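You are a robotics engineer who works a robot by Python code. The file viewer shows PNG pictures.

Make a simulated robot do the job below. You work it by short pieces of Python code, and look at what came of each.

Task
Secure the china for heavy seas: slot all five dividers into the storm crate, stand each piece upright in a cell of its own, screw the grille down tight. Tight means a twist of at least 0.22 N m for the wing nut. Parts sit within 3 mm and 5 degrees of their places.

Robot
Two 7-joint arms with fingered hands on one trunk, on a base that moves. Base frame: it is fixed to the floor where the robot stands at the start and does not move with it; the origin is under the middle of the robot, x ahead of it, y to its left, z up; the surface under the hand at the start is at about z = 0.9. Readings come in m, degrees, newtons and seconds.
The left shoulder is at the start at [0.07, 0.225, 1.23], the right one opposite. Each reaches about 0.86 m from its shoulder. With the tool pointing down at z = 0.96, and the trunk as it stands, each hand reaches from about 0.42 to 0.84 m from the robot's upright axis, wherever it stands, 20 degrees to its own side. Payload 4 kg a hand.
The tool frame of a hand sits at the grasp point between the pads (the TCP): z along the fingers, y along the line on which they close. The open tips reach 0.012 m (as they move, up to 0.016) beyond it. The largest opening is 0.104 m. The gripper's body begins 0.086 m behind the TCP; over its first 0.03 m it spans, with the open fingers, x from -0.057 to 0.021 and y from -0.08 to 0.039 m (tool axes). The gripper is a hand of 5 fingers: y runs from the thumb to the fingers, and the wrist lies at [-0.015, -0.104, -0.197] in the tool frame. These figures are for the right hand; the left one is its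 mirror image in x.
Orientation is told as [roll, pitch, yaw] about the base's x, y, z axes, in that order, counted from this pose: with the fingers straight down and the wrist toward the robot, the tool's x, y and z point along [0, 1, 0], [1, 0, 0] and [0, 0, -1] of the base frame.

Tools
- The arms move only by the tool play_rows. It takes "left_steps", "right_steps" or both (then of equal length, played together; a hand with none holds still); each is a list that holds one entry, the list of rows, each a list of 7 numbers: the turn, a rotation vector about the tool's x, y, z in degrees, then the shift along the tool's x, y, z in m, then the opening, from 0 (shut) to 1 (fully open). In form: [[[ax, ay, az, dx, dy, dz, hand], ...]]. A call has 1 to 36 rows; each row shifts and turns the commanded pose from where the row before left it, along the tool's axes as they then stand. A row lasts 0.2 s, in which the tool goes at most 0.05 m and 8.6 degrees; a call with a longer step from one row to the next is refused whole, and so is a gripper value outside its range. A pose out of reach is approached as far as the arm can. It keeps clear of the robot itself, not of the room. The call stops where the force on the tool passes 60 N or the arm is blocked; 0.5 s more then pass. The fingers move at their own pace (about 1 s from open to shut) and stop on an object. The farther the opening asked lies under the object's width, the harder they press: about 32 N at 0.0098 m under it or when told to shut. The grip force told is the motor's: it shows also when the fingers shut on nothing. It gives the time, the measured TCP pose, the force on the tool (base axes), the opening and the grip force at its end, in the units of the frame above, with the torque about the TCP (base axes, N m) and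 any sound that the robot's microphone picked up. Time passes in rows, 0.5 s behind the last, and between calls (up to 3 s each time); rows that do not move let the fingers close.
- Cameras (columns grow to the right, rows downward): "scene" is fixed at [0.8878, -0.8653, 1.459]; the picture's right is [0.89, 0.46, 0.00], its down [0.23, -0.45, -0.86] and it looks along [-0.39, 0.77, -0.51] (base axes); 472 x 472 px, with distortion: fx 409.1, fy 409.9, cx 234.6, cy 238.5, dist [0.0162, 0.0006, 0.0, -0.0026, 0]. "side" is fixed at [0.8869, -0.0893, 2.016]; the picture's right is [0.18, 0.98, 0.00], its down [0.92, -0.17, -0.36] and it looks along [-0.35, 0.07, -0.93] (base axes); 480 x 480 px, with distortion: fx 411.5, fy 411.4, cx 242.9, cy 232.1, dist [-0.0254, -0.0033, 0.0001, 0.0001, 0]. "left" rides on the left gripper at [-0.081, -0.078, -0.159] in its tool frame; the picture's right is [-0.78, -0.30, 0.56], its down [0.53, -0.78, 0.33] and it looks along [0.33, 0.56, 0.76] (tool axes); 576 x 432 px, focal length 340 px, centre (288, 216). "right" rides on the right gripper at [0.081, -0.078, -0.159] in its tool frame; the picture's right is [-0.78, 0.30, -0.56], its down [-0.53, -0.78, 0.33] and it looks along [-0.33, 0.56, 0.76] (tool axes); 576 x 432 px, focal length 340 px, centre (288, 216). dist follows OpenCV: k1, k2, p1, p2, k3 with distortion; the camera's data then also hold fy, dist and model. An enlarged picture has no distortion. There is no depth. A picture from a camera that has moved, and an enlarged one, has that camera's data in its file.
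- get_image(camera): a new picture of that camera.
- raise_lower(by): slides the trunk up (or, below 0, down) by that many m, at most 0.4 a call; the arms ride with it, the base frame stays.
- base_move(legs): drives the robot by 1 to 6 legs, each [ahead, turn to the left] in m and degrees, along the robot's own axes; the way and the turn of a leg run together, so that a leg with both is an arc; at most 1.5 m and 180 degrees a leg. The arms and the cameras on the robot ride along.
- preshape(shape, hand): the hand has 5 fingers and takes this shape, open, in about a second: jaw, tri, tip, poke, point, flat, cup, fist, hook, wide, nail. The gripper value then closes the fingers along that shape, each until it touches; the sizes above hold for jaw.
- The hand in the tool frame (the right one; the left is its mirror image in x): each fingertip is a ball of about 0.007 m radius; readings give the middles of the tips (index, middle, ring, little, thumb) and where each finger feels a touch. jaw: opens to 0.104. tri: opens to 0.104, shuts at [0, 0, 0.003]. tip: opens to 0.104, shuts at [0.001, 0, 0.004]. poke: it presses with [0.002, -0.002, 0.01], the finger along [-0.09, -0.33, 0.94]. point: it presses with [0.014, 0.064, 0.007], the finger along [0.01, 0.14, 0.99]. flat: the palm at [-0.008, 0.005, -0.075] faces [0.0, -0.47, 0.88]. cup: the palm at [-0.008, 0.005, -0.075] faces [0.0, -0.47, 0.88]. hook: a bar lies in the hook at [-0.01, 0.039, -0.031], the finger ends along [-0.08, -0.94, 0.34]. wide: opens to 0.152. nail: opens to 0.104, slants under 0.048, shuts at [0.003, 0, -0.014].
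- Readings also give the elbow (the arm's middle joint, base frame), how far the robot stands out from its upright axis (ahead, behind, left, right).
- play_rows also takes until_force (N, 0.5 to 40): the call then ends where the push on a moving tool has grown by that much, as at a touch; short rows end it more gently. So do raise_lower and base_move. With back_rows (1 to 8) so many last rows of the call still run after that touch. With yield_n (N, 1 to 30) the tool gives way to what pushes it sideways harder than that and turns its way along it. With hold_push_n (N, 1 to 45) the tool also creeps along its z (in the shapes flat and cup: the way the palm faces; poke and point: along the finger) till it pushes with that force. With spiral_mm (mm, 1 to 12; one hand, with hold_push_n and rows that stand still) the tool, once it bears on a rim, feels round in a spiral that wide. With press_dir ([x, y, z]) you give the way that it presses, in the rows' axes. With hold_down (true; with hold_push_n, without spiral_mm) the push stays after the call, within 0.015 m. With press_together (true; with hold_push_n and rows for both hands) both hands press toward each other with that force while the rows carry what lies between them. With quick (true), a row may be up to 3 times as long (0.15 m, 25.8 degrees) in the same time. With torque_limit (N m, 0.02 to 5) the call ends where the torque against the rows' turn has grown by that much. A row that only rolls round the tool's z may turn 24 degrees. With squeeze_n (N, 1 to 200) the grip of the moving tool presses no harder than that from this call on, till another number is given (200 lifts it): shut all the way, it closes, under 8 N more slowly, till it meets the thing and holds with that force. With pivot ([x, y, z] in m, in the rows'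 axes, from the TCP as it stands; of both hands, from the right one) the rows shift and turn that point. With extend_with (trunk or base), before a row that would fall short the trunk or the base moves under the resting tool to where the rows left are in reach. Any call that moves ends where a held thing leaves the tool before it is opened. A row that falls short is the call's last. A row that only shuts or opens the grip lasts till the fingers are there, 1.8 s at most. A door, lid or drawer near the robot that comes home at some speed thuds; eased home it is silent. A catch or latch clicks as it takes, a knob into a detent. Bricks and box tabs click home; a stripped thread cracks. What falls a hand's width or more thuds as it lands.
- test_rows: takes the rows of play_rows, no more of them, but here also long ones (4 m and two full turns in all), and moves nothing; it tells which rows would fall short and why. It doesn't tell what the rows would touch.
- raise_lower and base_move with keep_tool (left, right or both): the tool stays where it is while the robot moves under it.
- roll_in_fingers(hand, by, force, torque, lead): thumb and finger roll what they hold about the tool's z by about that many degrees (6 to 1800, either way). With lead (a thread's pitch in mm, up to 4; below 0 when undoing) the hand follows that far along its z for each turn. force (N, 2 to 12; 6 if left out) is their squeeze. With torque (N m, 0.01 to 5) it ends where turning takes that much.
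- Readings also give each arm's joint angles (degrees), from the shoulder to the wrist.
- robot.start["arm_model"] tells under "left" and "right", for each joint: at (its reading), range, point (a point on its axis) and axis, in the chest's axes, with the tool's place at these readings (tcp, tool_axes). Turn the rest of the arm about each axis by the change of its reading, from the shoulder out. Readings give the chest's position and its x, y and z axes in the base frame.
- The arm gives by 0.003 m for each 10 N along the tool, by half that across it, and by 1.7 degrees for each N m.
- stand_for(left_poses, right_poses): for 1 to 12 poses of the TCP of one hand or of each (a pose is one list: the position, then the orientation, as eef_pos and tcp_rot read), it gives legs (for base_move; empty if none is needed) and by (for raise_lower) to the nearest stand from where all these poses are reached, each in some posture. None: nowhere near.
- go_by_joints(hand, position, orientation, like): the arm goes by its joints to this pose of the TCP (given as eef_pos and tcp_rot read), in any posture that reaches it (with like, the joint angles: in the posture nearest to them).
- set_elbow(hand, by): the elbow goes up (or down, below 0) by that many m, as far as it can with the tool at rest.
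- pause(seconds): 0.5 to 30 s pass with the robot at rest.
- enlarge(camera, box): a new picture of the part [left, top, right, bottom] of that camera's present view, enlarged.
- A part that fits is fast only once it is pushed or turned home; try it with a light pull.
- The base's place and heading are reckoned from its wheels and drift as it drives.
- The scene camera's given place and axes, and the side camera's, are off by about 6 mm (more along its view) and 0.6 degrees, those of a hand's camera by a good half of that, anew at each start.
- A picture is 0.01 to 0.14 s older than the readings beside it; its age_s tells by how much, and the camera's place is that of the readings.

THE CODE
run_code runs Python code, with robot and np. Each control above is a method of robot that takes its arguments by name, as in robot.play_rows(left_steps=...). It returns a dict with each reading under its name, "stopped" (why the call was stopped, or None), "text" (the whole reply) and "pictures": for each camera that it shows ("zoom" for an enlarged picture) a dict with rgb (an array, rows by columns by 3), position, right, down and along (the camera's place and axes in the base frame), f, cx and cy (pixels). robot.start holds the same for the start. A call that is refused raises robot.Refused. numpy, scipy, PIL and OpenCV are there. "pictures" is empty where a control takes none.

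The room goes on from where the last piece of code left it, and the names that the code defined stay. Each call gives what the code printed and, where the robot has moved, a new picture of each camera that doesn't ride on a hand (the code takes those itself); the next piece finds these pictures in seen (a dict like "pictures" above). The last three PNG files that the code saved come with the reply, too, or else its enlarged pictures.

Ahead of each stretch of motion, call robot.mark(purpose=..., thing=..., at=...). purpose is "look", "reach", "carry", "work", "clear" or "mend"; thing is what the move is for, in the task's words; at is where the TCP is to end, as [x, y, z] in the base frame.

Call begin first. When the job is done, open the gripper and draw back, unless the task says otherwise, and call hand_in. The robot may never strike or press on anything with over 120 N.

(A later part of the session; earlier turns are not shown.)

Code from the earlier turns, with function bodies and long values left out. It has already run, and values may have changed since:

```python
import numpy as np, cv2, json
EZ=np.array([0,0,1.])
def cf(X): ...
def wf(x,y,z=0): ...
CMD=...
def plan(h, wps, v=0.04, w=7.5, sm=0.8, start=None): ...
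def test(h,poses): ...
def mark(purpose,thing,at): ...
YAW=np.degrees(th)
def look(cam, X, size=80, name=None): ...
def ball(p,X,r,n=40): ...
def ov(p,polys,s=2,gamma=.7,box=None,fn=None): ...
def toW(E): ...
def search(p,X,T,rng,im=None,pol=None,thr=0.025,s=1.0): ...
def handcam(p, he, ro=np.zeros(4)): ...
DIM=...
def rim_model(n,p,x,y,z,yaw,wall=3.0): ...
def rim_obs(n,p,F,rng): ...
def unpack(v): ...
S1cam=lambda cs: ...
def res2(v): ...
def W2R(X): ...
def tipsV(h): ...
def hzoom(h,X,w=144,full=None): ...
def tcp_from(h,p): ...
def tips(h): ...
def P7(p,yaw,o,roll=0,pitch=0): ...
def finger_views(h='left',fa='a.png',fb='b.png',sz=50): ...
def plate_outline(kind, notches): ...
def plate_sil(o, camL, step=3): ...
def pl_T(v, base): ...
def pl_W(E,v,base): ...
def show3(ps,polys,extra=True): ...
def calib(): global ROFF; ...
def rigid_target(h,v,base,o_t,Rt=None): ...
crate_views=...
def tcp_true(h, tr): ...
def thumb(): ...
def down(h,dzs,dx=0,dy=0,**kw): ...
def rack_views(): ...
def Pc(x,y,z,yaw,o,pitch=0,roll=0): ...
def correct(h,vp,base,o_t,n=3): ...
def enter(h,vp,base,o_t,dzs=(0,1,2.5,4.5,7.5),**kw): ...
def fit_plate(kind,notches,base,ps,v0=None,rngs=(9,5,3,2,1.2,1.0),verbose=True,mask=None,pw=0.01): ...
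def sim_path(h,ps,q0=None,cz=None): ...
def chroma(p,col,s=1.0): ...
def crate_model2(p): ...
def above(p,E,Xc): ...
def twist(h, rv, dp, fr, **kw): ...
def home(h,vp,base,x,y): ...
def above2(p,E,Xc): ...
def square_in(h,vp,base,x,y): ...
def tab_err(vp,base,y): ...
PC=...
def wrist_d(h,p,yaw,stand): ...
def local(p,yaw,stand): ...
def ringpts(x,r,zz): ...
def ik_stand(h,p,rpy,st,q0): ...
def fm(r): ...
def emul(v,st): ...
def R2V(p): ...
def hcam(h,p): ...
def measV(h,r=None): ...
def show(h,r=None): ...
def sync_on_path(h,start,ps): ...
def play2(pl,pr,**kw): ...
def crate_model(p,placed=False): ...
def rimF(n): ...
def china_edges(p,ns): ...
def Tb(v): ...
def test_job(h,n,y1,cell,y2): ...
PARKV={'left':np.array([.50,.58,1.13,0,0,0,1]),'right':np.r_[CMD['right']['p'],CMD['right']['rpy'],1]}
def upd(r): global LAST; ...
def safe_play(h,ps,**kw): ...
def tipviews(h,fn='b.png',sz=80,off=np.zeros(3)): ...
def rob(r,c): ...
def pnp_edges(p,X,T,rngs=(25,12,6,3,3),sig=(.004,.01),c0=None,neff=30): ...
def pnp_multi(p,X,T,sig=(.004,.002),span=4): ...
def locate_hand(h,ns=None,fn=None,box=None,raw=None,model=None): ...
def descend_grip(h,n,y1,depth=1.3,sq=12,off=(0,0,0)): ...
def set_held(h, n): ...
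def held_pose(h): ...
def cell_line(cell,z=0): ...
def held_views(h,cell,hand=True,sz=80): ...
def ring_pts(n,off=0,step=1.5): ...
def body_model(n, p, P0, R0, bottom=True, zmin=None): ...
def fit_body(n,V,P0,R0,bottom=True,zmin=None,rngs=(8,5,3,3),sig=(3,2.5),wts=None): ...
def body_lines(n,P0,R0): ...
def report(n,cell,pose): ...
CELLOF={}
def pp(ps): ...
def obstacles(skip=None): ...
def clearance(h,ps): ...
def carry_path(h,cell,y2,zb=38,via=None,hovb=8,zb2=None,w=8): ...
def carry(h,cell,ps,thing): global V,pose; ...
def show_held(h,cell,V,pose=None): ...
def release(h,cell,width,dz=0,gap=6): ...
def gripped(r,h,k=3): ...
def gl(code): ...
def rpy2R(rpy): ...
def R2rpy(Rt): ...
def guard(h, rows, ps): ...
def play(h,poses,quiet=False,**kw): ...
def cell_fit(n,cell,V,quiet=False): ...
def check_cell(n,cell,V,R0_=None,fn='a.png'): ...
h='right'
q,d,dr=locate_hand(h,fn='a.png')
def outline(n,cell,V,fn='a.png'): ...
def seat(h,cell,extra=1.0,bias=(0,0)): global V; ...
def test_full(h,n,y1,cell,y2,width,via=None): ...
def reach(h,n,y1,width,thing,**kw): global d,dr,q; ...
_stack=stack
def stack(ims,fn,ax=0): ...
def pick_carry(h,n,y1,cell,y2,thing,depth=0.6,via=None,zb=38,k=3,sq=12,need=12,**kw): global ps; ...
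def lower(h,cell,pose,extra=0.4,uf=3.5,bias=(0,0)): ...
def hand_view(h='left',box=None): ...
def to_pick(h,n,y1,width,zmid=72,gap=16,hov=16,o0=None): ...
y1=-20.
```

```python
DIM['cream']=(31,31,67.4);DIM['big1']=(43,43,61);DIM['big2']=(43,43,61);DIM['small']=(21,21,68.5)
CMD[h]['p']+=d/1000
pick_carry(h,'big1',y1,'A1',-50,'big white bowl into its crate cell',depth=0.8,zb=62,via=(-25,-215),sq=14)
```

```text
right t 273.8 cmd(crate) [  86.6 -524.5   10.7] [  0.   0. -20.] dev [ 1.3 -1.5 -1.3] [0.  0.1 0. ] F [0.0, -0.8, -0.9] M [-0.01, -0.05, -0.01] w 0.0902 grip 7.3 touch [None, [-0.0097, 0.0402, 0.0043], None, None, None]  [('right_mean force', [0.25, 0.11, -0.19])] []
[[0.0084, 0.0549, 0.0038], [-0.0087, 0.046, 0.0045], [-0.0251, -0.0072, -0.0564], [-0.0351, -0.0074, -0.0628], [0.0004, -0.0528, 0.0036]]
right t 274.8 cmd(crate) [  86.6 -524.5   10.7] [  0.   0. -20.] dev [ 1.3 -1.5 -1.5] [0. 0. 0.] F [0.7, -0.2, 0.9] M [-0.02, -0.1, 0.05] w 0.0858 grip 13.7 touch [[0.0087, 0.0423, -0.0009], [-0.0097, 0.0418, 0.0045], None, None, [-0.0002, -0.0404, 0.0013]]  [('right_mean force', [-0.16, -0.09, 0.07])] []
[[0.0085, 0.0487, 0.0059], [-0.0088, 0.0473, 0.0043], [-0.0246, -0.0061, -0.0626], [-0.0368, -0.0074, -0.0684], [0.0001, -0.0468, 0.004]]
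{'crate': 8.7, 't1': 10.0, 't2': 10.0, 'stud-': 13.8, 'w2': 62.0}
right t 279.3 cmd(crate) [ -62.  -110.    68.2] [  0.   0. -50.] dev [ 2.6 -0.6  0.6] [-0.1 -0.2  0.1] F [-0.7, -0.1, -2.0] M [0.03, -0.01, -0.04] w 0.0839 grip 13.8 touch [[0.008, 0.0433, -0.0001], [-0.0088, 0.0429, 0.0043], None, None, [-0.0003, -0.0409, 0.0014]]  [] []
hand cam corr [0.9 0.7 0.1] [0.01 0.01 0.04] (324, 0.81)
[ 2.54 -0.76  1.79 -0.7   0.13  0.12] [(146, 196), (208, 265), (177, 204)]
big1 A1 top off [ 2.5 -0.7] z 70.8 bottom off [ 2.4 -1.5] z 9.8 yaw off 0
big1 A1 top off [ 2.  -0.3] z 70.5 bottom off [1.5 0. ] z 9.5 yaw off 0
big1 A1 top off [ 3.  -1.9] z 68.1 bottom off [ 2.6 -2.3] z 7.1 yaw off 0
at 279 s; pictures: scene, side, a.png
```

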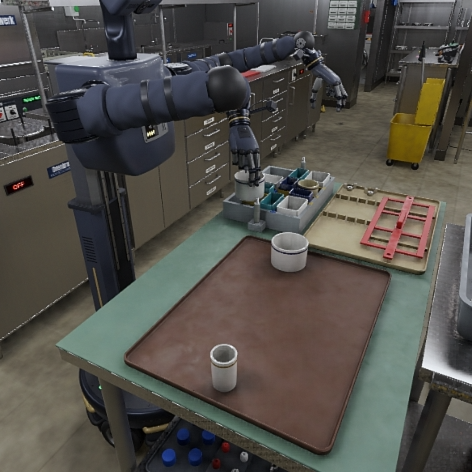

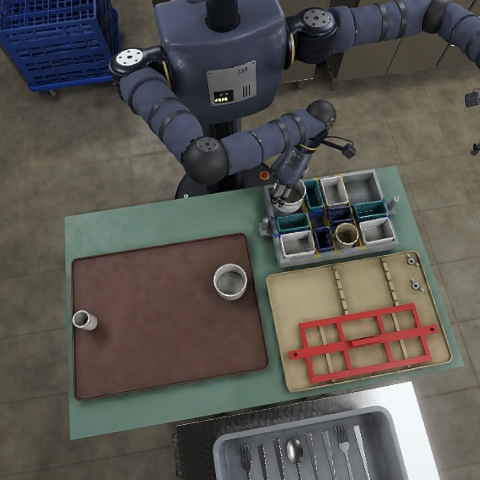

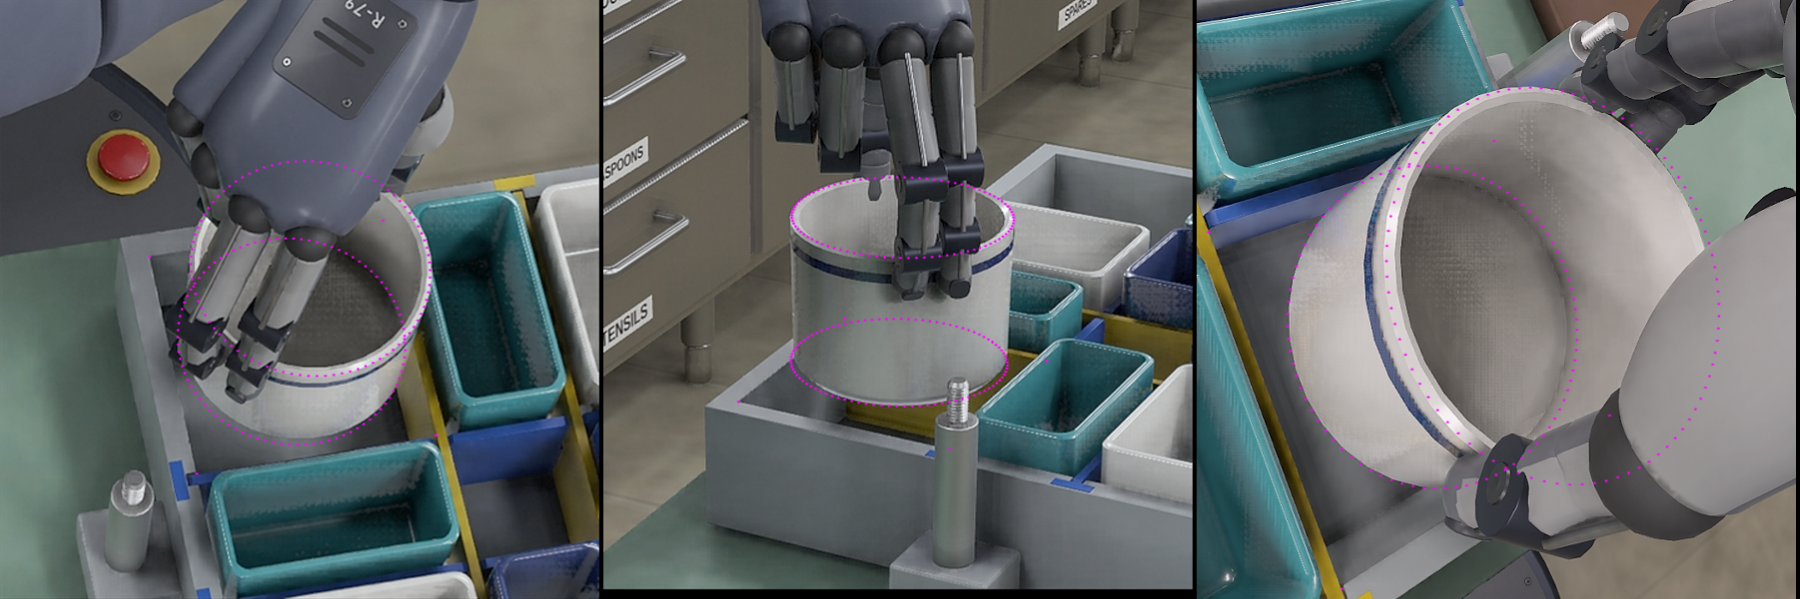

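```python
r=seat(h,'A1',extra=0.0,bias=(0.2,-0.3))
```

```text
big1 A1 top off [ 2.5 -0.7] z 70.8 bottom off [ 2.4 -1.5] z 9.8 yaw off 0
right t 282.4 cmd(crate) [ -64.3 -109.1   13.4] [  0.   0. -50.] dev [ 1.9 -0.7  0.5] [-0.1 -0.2 -0.3] F [1.1, 0.8, 1.2] M [-0.1, -0.1, -0.01] w 0.0841 grip 14.3 touch [[0.0084, 0.0426, 0.0002], [-0.0087, 0.0431, 0.0034], None, None, [-0.0003, -0.0408, 0.0016]]  [] []
went down 54.8 of 54.8
hand cam corr [-0.3  2.5 -0.8] [0.   0.   0.03] (282, 0.83)
at 282 s; pictures: scene, side, a.png
```

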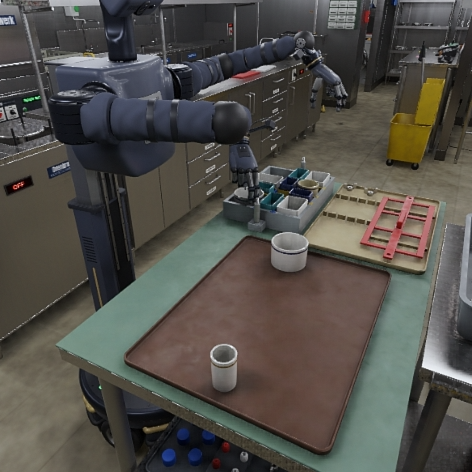

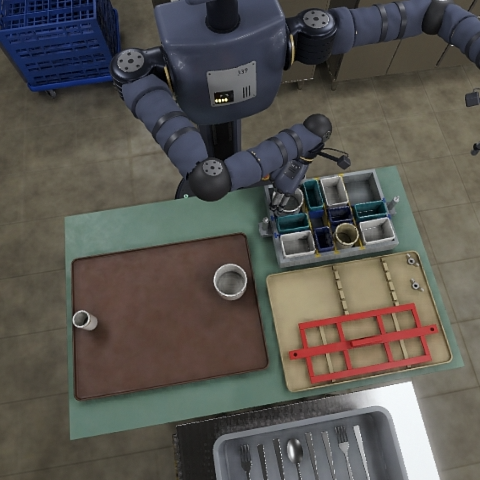

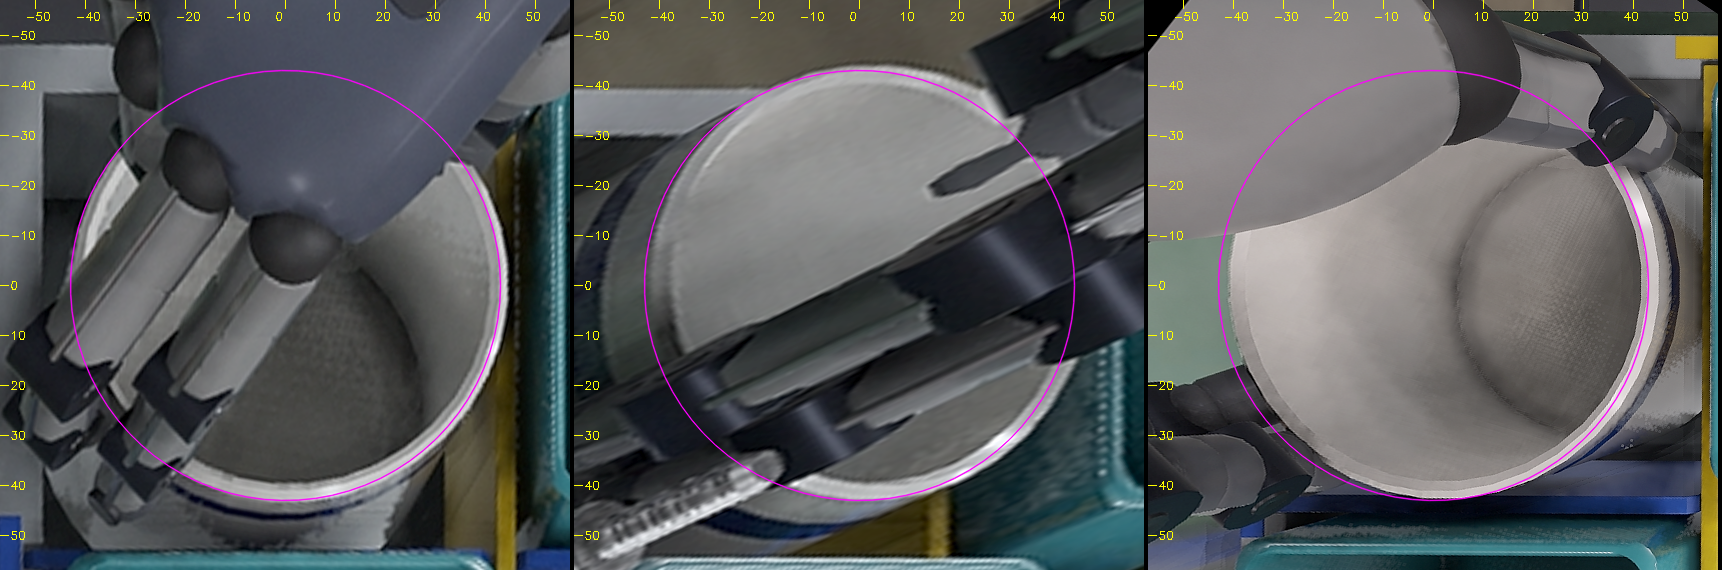

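```python
r=release(h,'A1',86,dz=0,gap=7)
for ya in(-10,0,5): print(ya,test_full(h,'small',ya,'B2',45+YAW,42)[:150])
y1=-10.;ps=to_pick(h,'small',y1,88,zmid=82,hov=44);mark('reach','small white cup',PC['small']['p']);r=safe_play(h,ps)
if r is not None and not r['stopped']:
    r=upd(robot.preshape(shape='tip',hand='right'));CMD[h]['o']=1.;print(r['right_fingertips'],r['right_width'])
    q,d,dr=locate_hand(h,fn='a.png');tipviews(h,off=d)
    outline('big1','A1',[look('side',wf(-62,-110,0),60),look('scene',wf(-62,-110,0),60)],'c.png')
```

```text
released big1 0.0955 None [0.0, -0.2, 0.2]
-10 every row is in reach
0 every row is in reach
5 every row is in reach
right t 288.2 cmd(crate) [ 181.2 -694.7   62.8] [  0.   0. -10.] dev [ 0.5 -2.7 -0.4] [-0.  -0.1 -0.3] F [0.6, 1.1, 0.8] M [-0.03, -0.01, 0.03] w 0.102 grip 0.0 touch None  [] []
[[0.0, 0.0575, 0.003], [-0.0084, -0.0032, -0.0424], [-0.0247, -0.0072, -0.056], [-0.0355, -0.0079, -0.0627], [-0.0001, -0.059, 0.0017]] 0.104
locate (161, 0.51) cam corr [ 1.1 -0.1 -2.7] [-0. -0.  0.] true-cmd [ 0.2 -1.  -1.9] [-0.03 -0.35 -0.24]
at 289 s; pictures: scene, side, a.png, b.png, c.png
```

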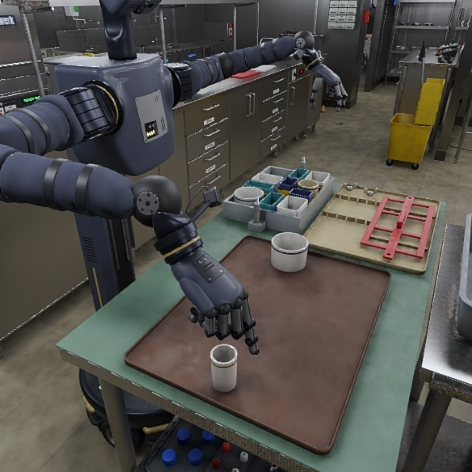

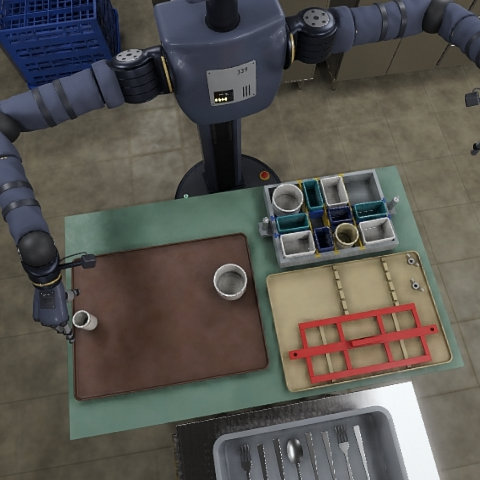

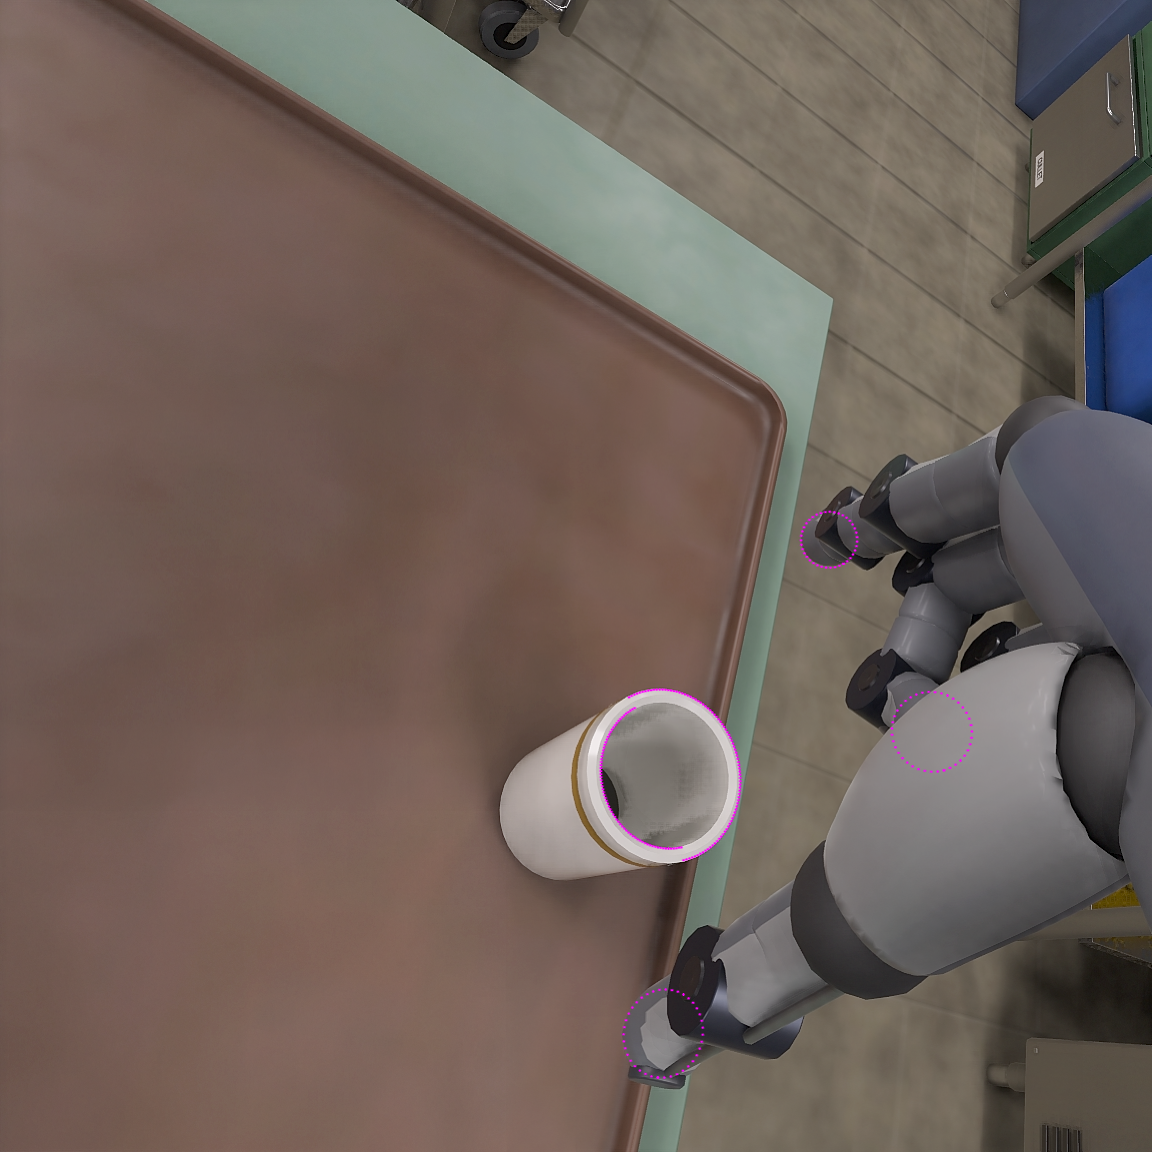

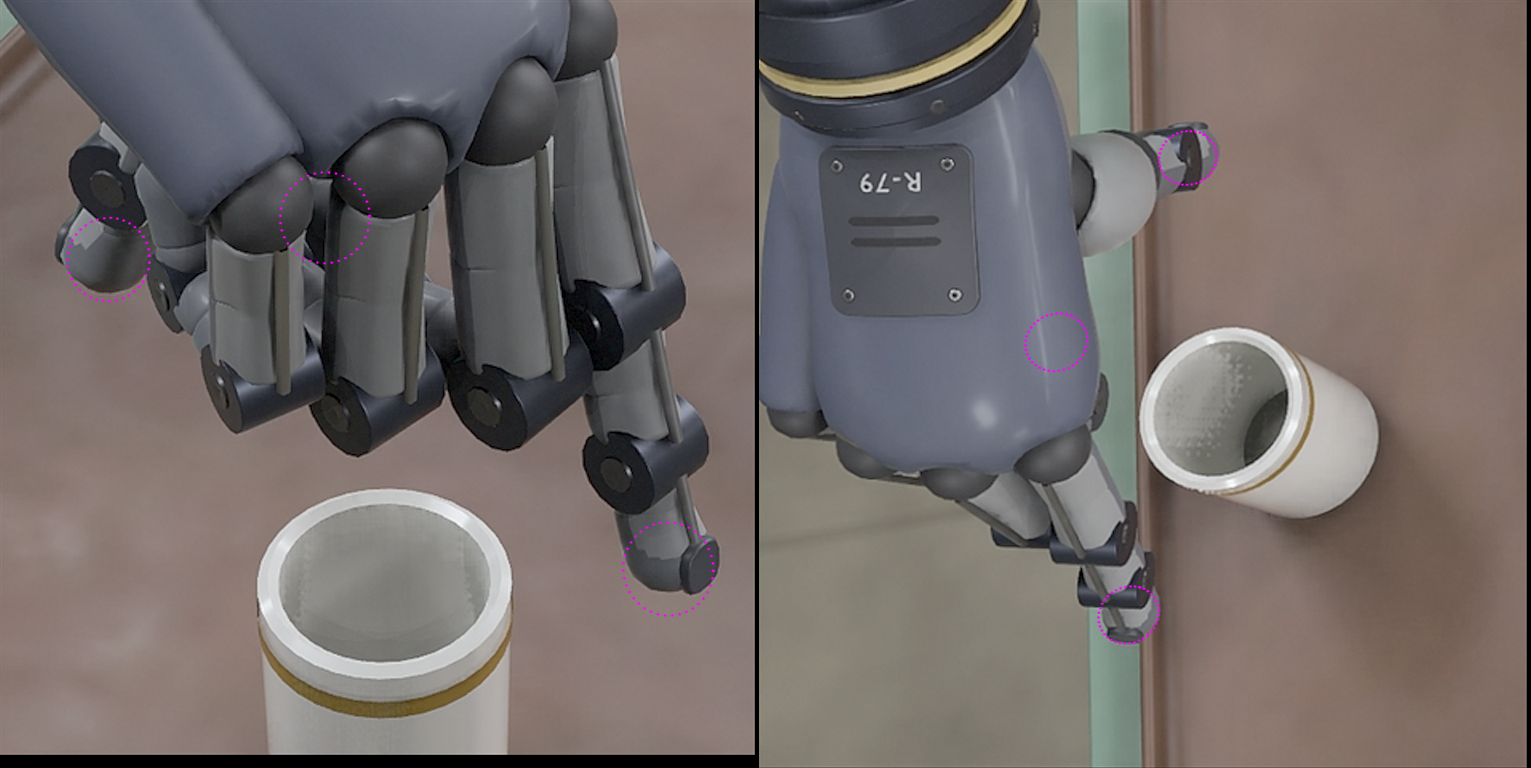

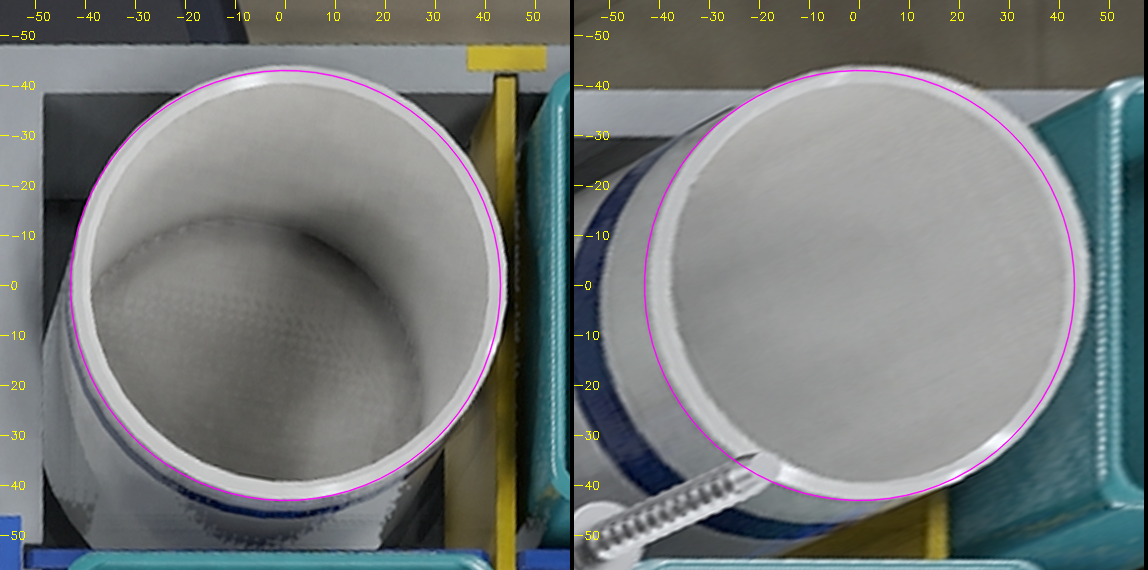

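```python
CMD[h]['p']+=np.array([-.4,0,.3])/1000
a=PC['small']['p'];ps=plan(h,[(a+EZ*.022,None,56/104,.016),(a+EZ*.013,None,None,.008)]);r=safe_play(h,ps);print(r['right_fingertips'])
q,d,dr=locate_hand(h)
T_=tips(h)[[0,4]];pc_=look('scene',CMD[h]['p'],80);ps_=look('side',CMD[h]['p'],50);Xr=body_lines('small',PC['small']['p'],np.eye(3))[:1]
stack([ov(p_,[ball(p_,t,.007) for t in T_]+Xr,1.6,gamma=.6) for p_ in(pc_,ps_)],'a.png',1);
```

```text
right t 290.8 cmd(crate) [ 181.2 -694.7   31.8] [  0.   0. -10.] dev [ 2.3 -2.7 -1.2] [-0.  -0.1 -0.3] F [-0.1, -1.0, 0.9] M [0.0, -0.02, 0.0] w 0.0528 grip 0.1 touch None  [] []
[[-0.0004, 0.0312, 0.0042], [-0.0089, -0.0043, -0.0474], [-0.0247, -0.0072, -0.056], [-0.0355, -0.0079, -0.0627], [0.0002, -0.0343, 0.0029]]
locate (161, 0.57) cam corr [ 0.8  0.1 -0.5] [-0.01 -0.01  0.  ] true-cmd [ 1.2 -1.3 -2.1] [-0.03 -0.36 -0.24]
at 291 s; pictures: scene, side, a.png
```

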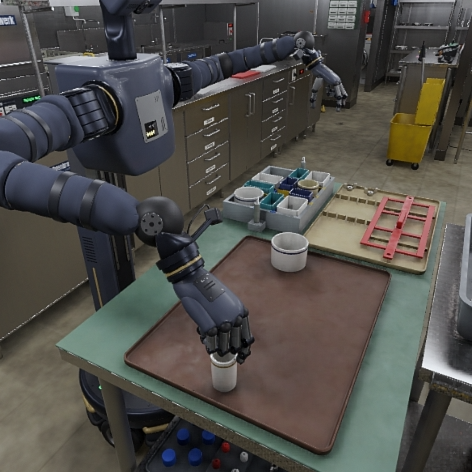

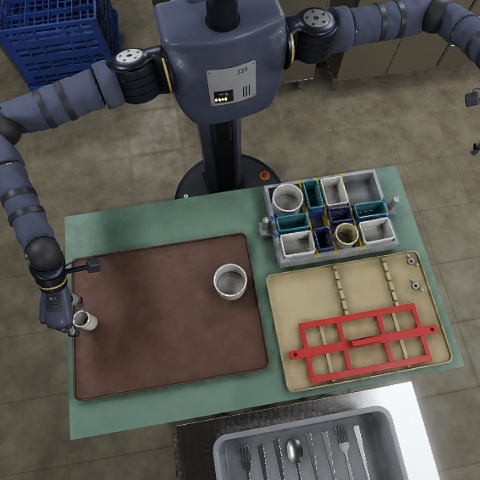

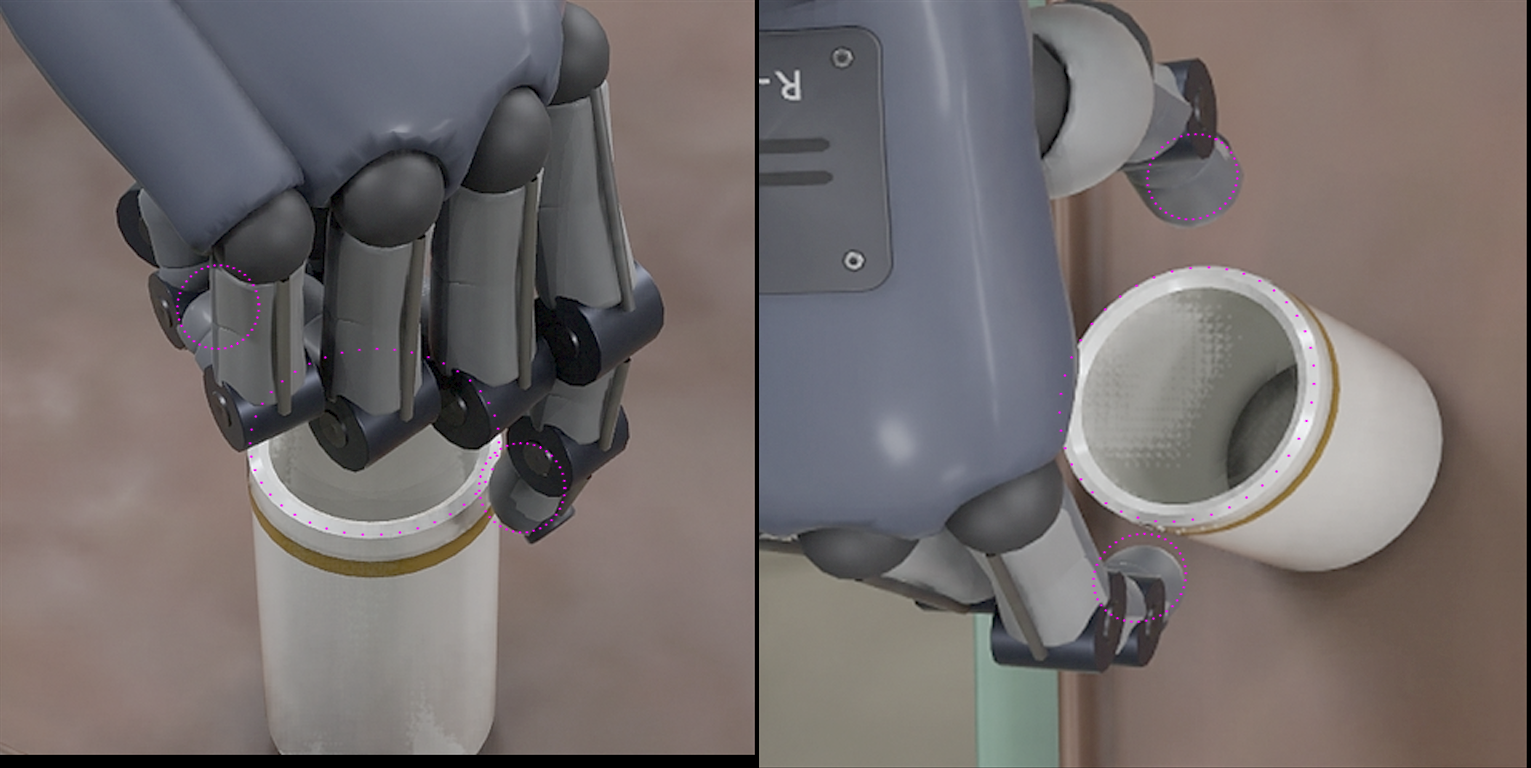

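```python
CMD[h]['p']+=np.array([.3,-.2,-.3])/1000
pick_carry(h,'small',y1,'B2',45+YAW,'small white cup into its crate cell',depth=0.8,zb=38,via=(62,-170),sq=10,k=2,hovb=19)
```

```text
right t 293.7 cmd(crate) [ 181.2 -694.7   18. ] [  0.   0. -10.] dev [ 2.1 -2.3  0.3] [-0.  -0.2 -0.3] F [0.1, -0.1, -0.2] M [0.0, -0.01, -0.03] w 0.0374 grip 9.8 touch [[0.0003, 0.0203, 0.0043], None, None, None, [0.0001, -0.0206, 0.0022]]  [('right_mean force', [0.14, -0.24, 0.04])] []
[[0.0006, 0.0242, 0.0039], [-0.0092, -0.0042, -0.051], [-0.024, -0.0075, -0.0598], [-0.0358, -0.0074, -0.0657], [0.0001, -0.0268, 0.0035]]
{'b2': 10.3, 'b1': 10.4, 't2': 11.9, 't1': 12.0, 'crate': 19.6}
right t 299.0 cmd(crate) [ 12.  -36.   86.7] [ 0.    0.   44.17] dev [ 2.8 -0.  -0.1] [ 0.   0.  -0.2] F [-0.8, -0.2, -1.6] M [-0.01, 0.02, -0.02] w 0.0375 grip 9.7 touch [[-0.0007, 0.02, 0.0043], None, None, None, [0.0005, -0.0216, 0.0017]]  [] []
hand cam corr [-1.4  0.4  1.2] [-0.    0.    0.01] (612, 0.69)
[ 0.25 -0.42 -0.62 -0.23 -1.14 -0.64] [(62, 103), (131, 175), (171, 185)]
small B2 top off [ 0.3 -0.4] z 86.9 bottom off [ 1.6 -0.7] z 18.4 yaw off 0
small B2 top off [0.6 0.3] z 86.6 bottom off [-0.6  0.4] z 18.1 yaw off 0
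small B2 top off [ 0.5 -0.3] z 86.6 bottom off [ 2.3 -0.9] z 18.1 yaw off 0
at 299 s; pictures: scene, side, a.png
```

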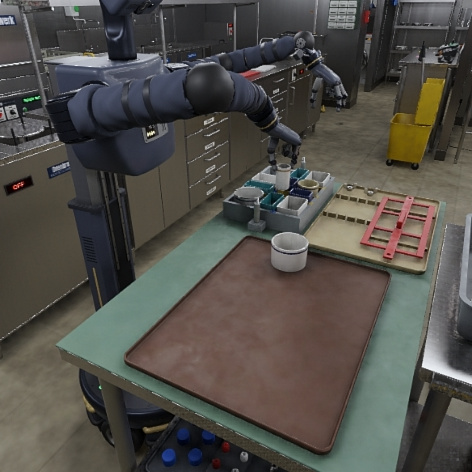

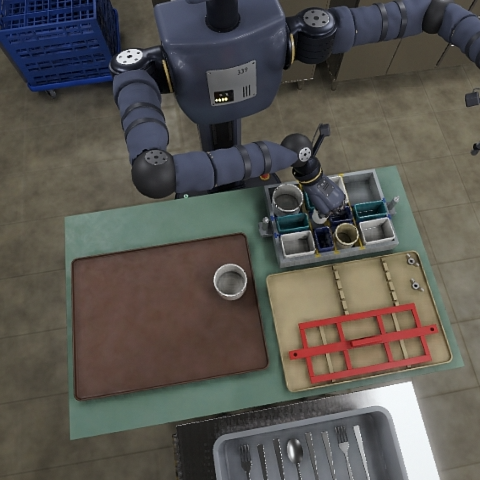

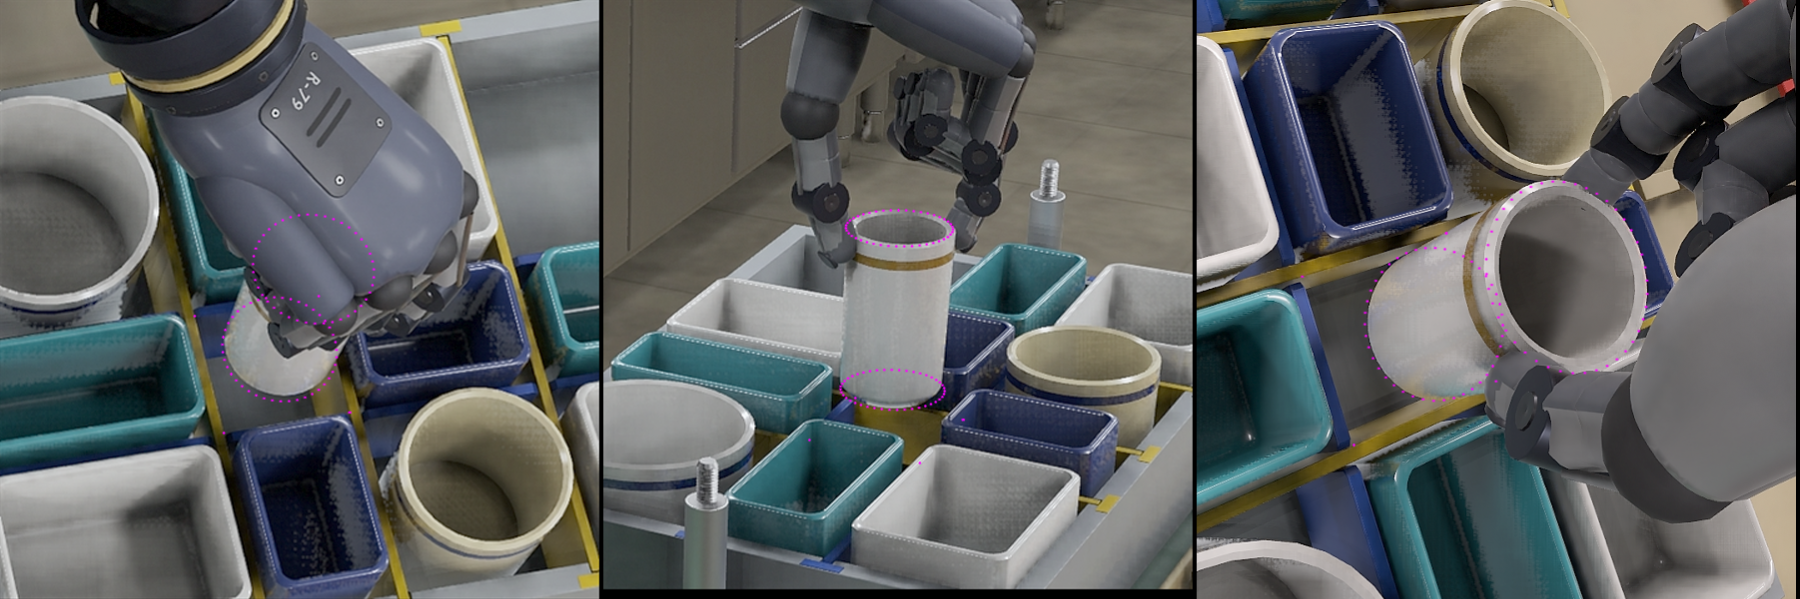

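```python
r=seat(h,'B2',extra=0.3,bias=(0.6,-0.3))
```

```text
small B2 top off [ 0.3 -0.4] z 86.9 bottom off [ 1.6 -0.7] z 18.4 yaw off 0
right t 302.4 cmd(crate) [ 11.5 -35.7  23. ] [ 0.    0.   44.17] dev [ 2.8 -1.3 -0.6] [ 0.   0.  -0.2] F [-0.3, -1.0, 0.2] M [0.0, -0.01, -0.02] w 0.0375 grip 9.7 touch [[0.0005, 0.0203, 0.0041], None, None, None, [0.0006, -0.0206, 0.0015]]  [] []
went down 63.7 of 63.7
hand cam corr [-0.2  0.6 -0.3] [-0.01  0.01 -0.01] (374, 0.75)
at 302 s; pictures: scene, side, a.png
```

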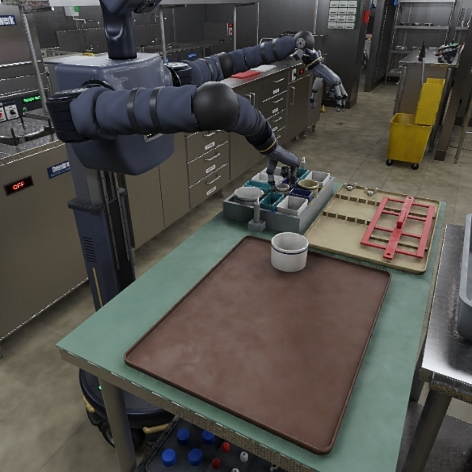

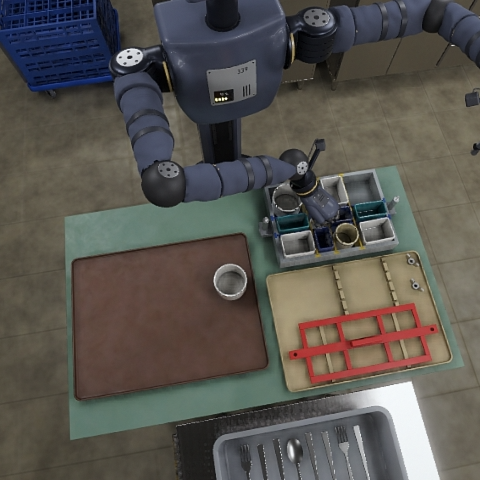

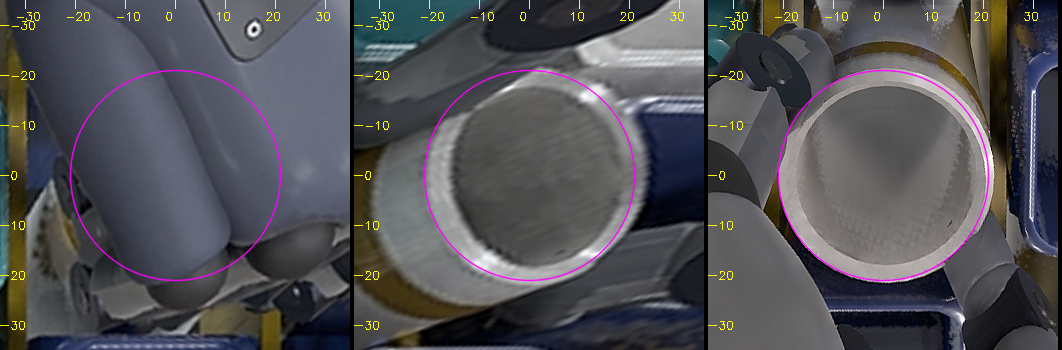

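```python
r=release(h,'B2',42,dz=0.2,gap=5)
print(r['right_fingertips'])
for yy in(113,100,90):
  for yw in(YAW,15):
    c=cf(CMD[h]['p']);ps=plan(h,[(wf(c[0],c[1],c[2]+26),None,None,.016),(wf(0,40,62),[0,0,20],.3),(wf(-9.3,yy,45),[0,0,yw],.2),(wf(-9.3,yy,12),None,None,.015)]);print(yy,yw,test(h,ps)[:160].split('\n')[0])
print(PARKV)
```

```text
released small 0.045 [[0.0051, 0.0346, 0.0048], None, None, None, None] [0.4, -0.8, 0.6]
[[0.0002, 0.0292, 0.004], [-0.0089, -0.004, -0.0522], [-0.0251, -0.0062, -0.0589], [-0.0365, -0.0069, -0.066], [-0.0003, -0.0315, 0.004]]
113 -0.83 right hand would fall short: row 7, 8, 9, 10, 12 (row 7: the arm would meet the robot's body; short by 0.006 m and 2.0 degrees; no clear posture reaches the las
113 15 right hand would fall short: row 8, 9, 10 (row 8: the arm would meet the robot's body; short by 0.022 m and 2.0 degrees; no clear posture reaches the last pose 
100 -0.83 right hand would fall short: row 7, 8, 9, 10 (row 7: the arm would meet the robot's body; short by 0.003 m and 1.0 degrees; no clear posture reaches the last po
100 15 right hand would fall short: row 7, 8, 9, 10 (row 7: the arm would meet the robot's body; short by 0.004 m and 1.0 degrees; no clear posture reaches the last po
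90 -0.83 right hand would fall short: row 8, 9, 10 (row 8: joint 2 at its end (1 is at the shoulder); short by 0.019 m and 7.0 degrees; no clear posture reaches the last
90 15 right hand would fall short: row 8, 9 (row 8: the arm would meet the robot's body; short by 0.02 m and 2.0 degrees; no clear posture reaches the last pose from 
{'left': array([0.5 , 0.58, 1.13, 0.  , 0.  , 0.  , 1.  ]), 'right': array([ 0.6363, -0.4379,  1.1357, -0.0056,  0.3324, -3.894 ,  1.    ])}
at 304 s; pictures: scene, side
```

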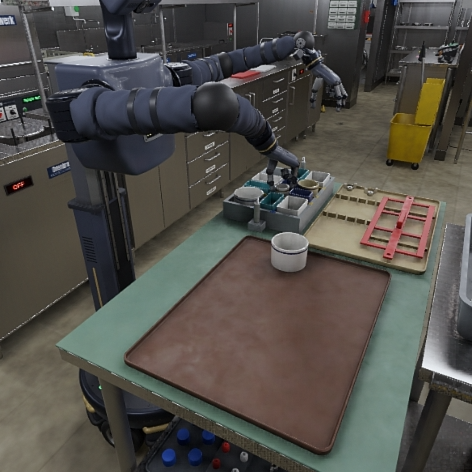

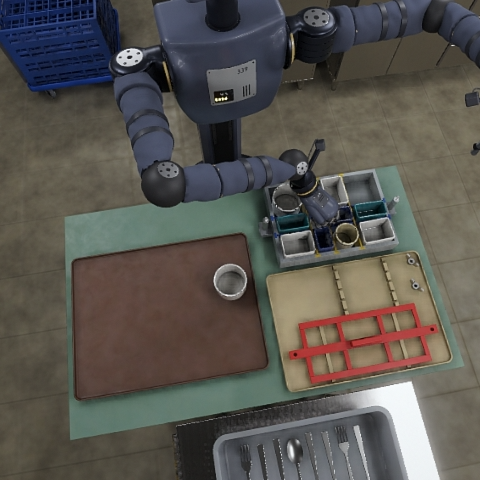

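```python
c=cf(CMD[h]['p']);pk=np.array([.52,-.42,1.09])
ps=plan(h,[(wf(c[0],c[1],c[2]+8),None,None,.008),(wf(c[0],c[1],c[2]+28),None,None,.018),(wf(c[0]+15,c[1]-50,92),[0,0,38],.55,.035),(wf(55,-330,115),[0,0,5],None,.045),(pk,[0,0,-15],.6,.045)])
mark('clear','small white cup',pk);r=safe_play(h,ps);PARKV['right']=np.r_[pk,0,0,-15,.6]
cv=crate_views(hand=False)
def all_outlines(cv,names,fn):
    ims=[outline(n_,CELLOF[n_],cv,None) for n_ in names];rows=[_stack(ims[i:i+2],None,1) for i in range(0,len(ims),2)];stack(rows,fn,0)
all_outlines(cv,['t3','b1','w3','b2','small','cream'],'a.png');all_outlines(cv,['t2','w1','w2','t1'],'b.png');ov(cv[0],[],1.3,fn='c.png');
```

```text
right t 308.2 cmd(crate) [  47.9 -654.4  136.2] [  0.   0. -15.] dev [ 1.4 -0.4  0.6] [-0.1 -0.3 -0.1] F [-0.5, 0.7, 0.1] M [0.0, 0.0, -0.01] w 0.0618 grip 0.0 touch None  [] []
at 308 s; pictures: scene, side, a.png, b.png, c.png
```

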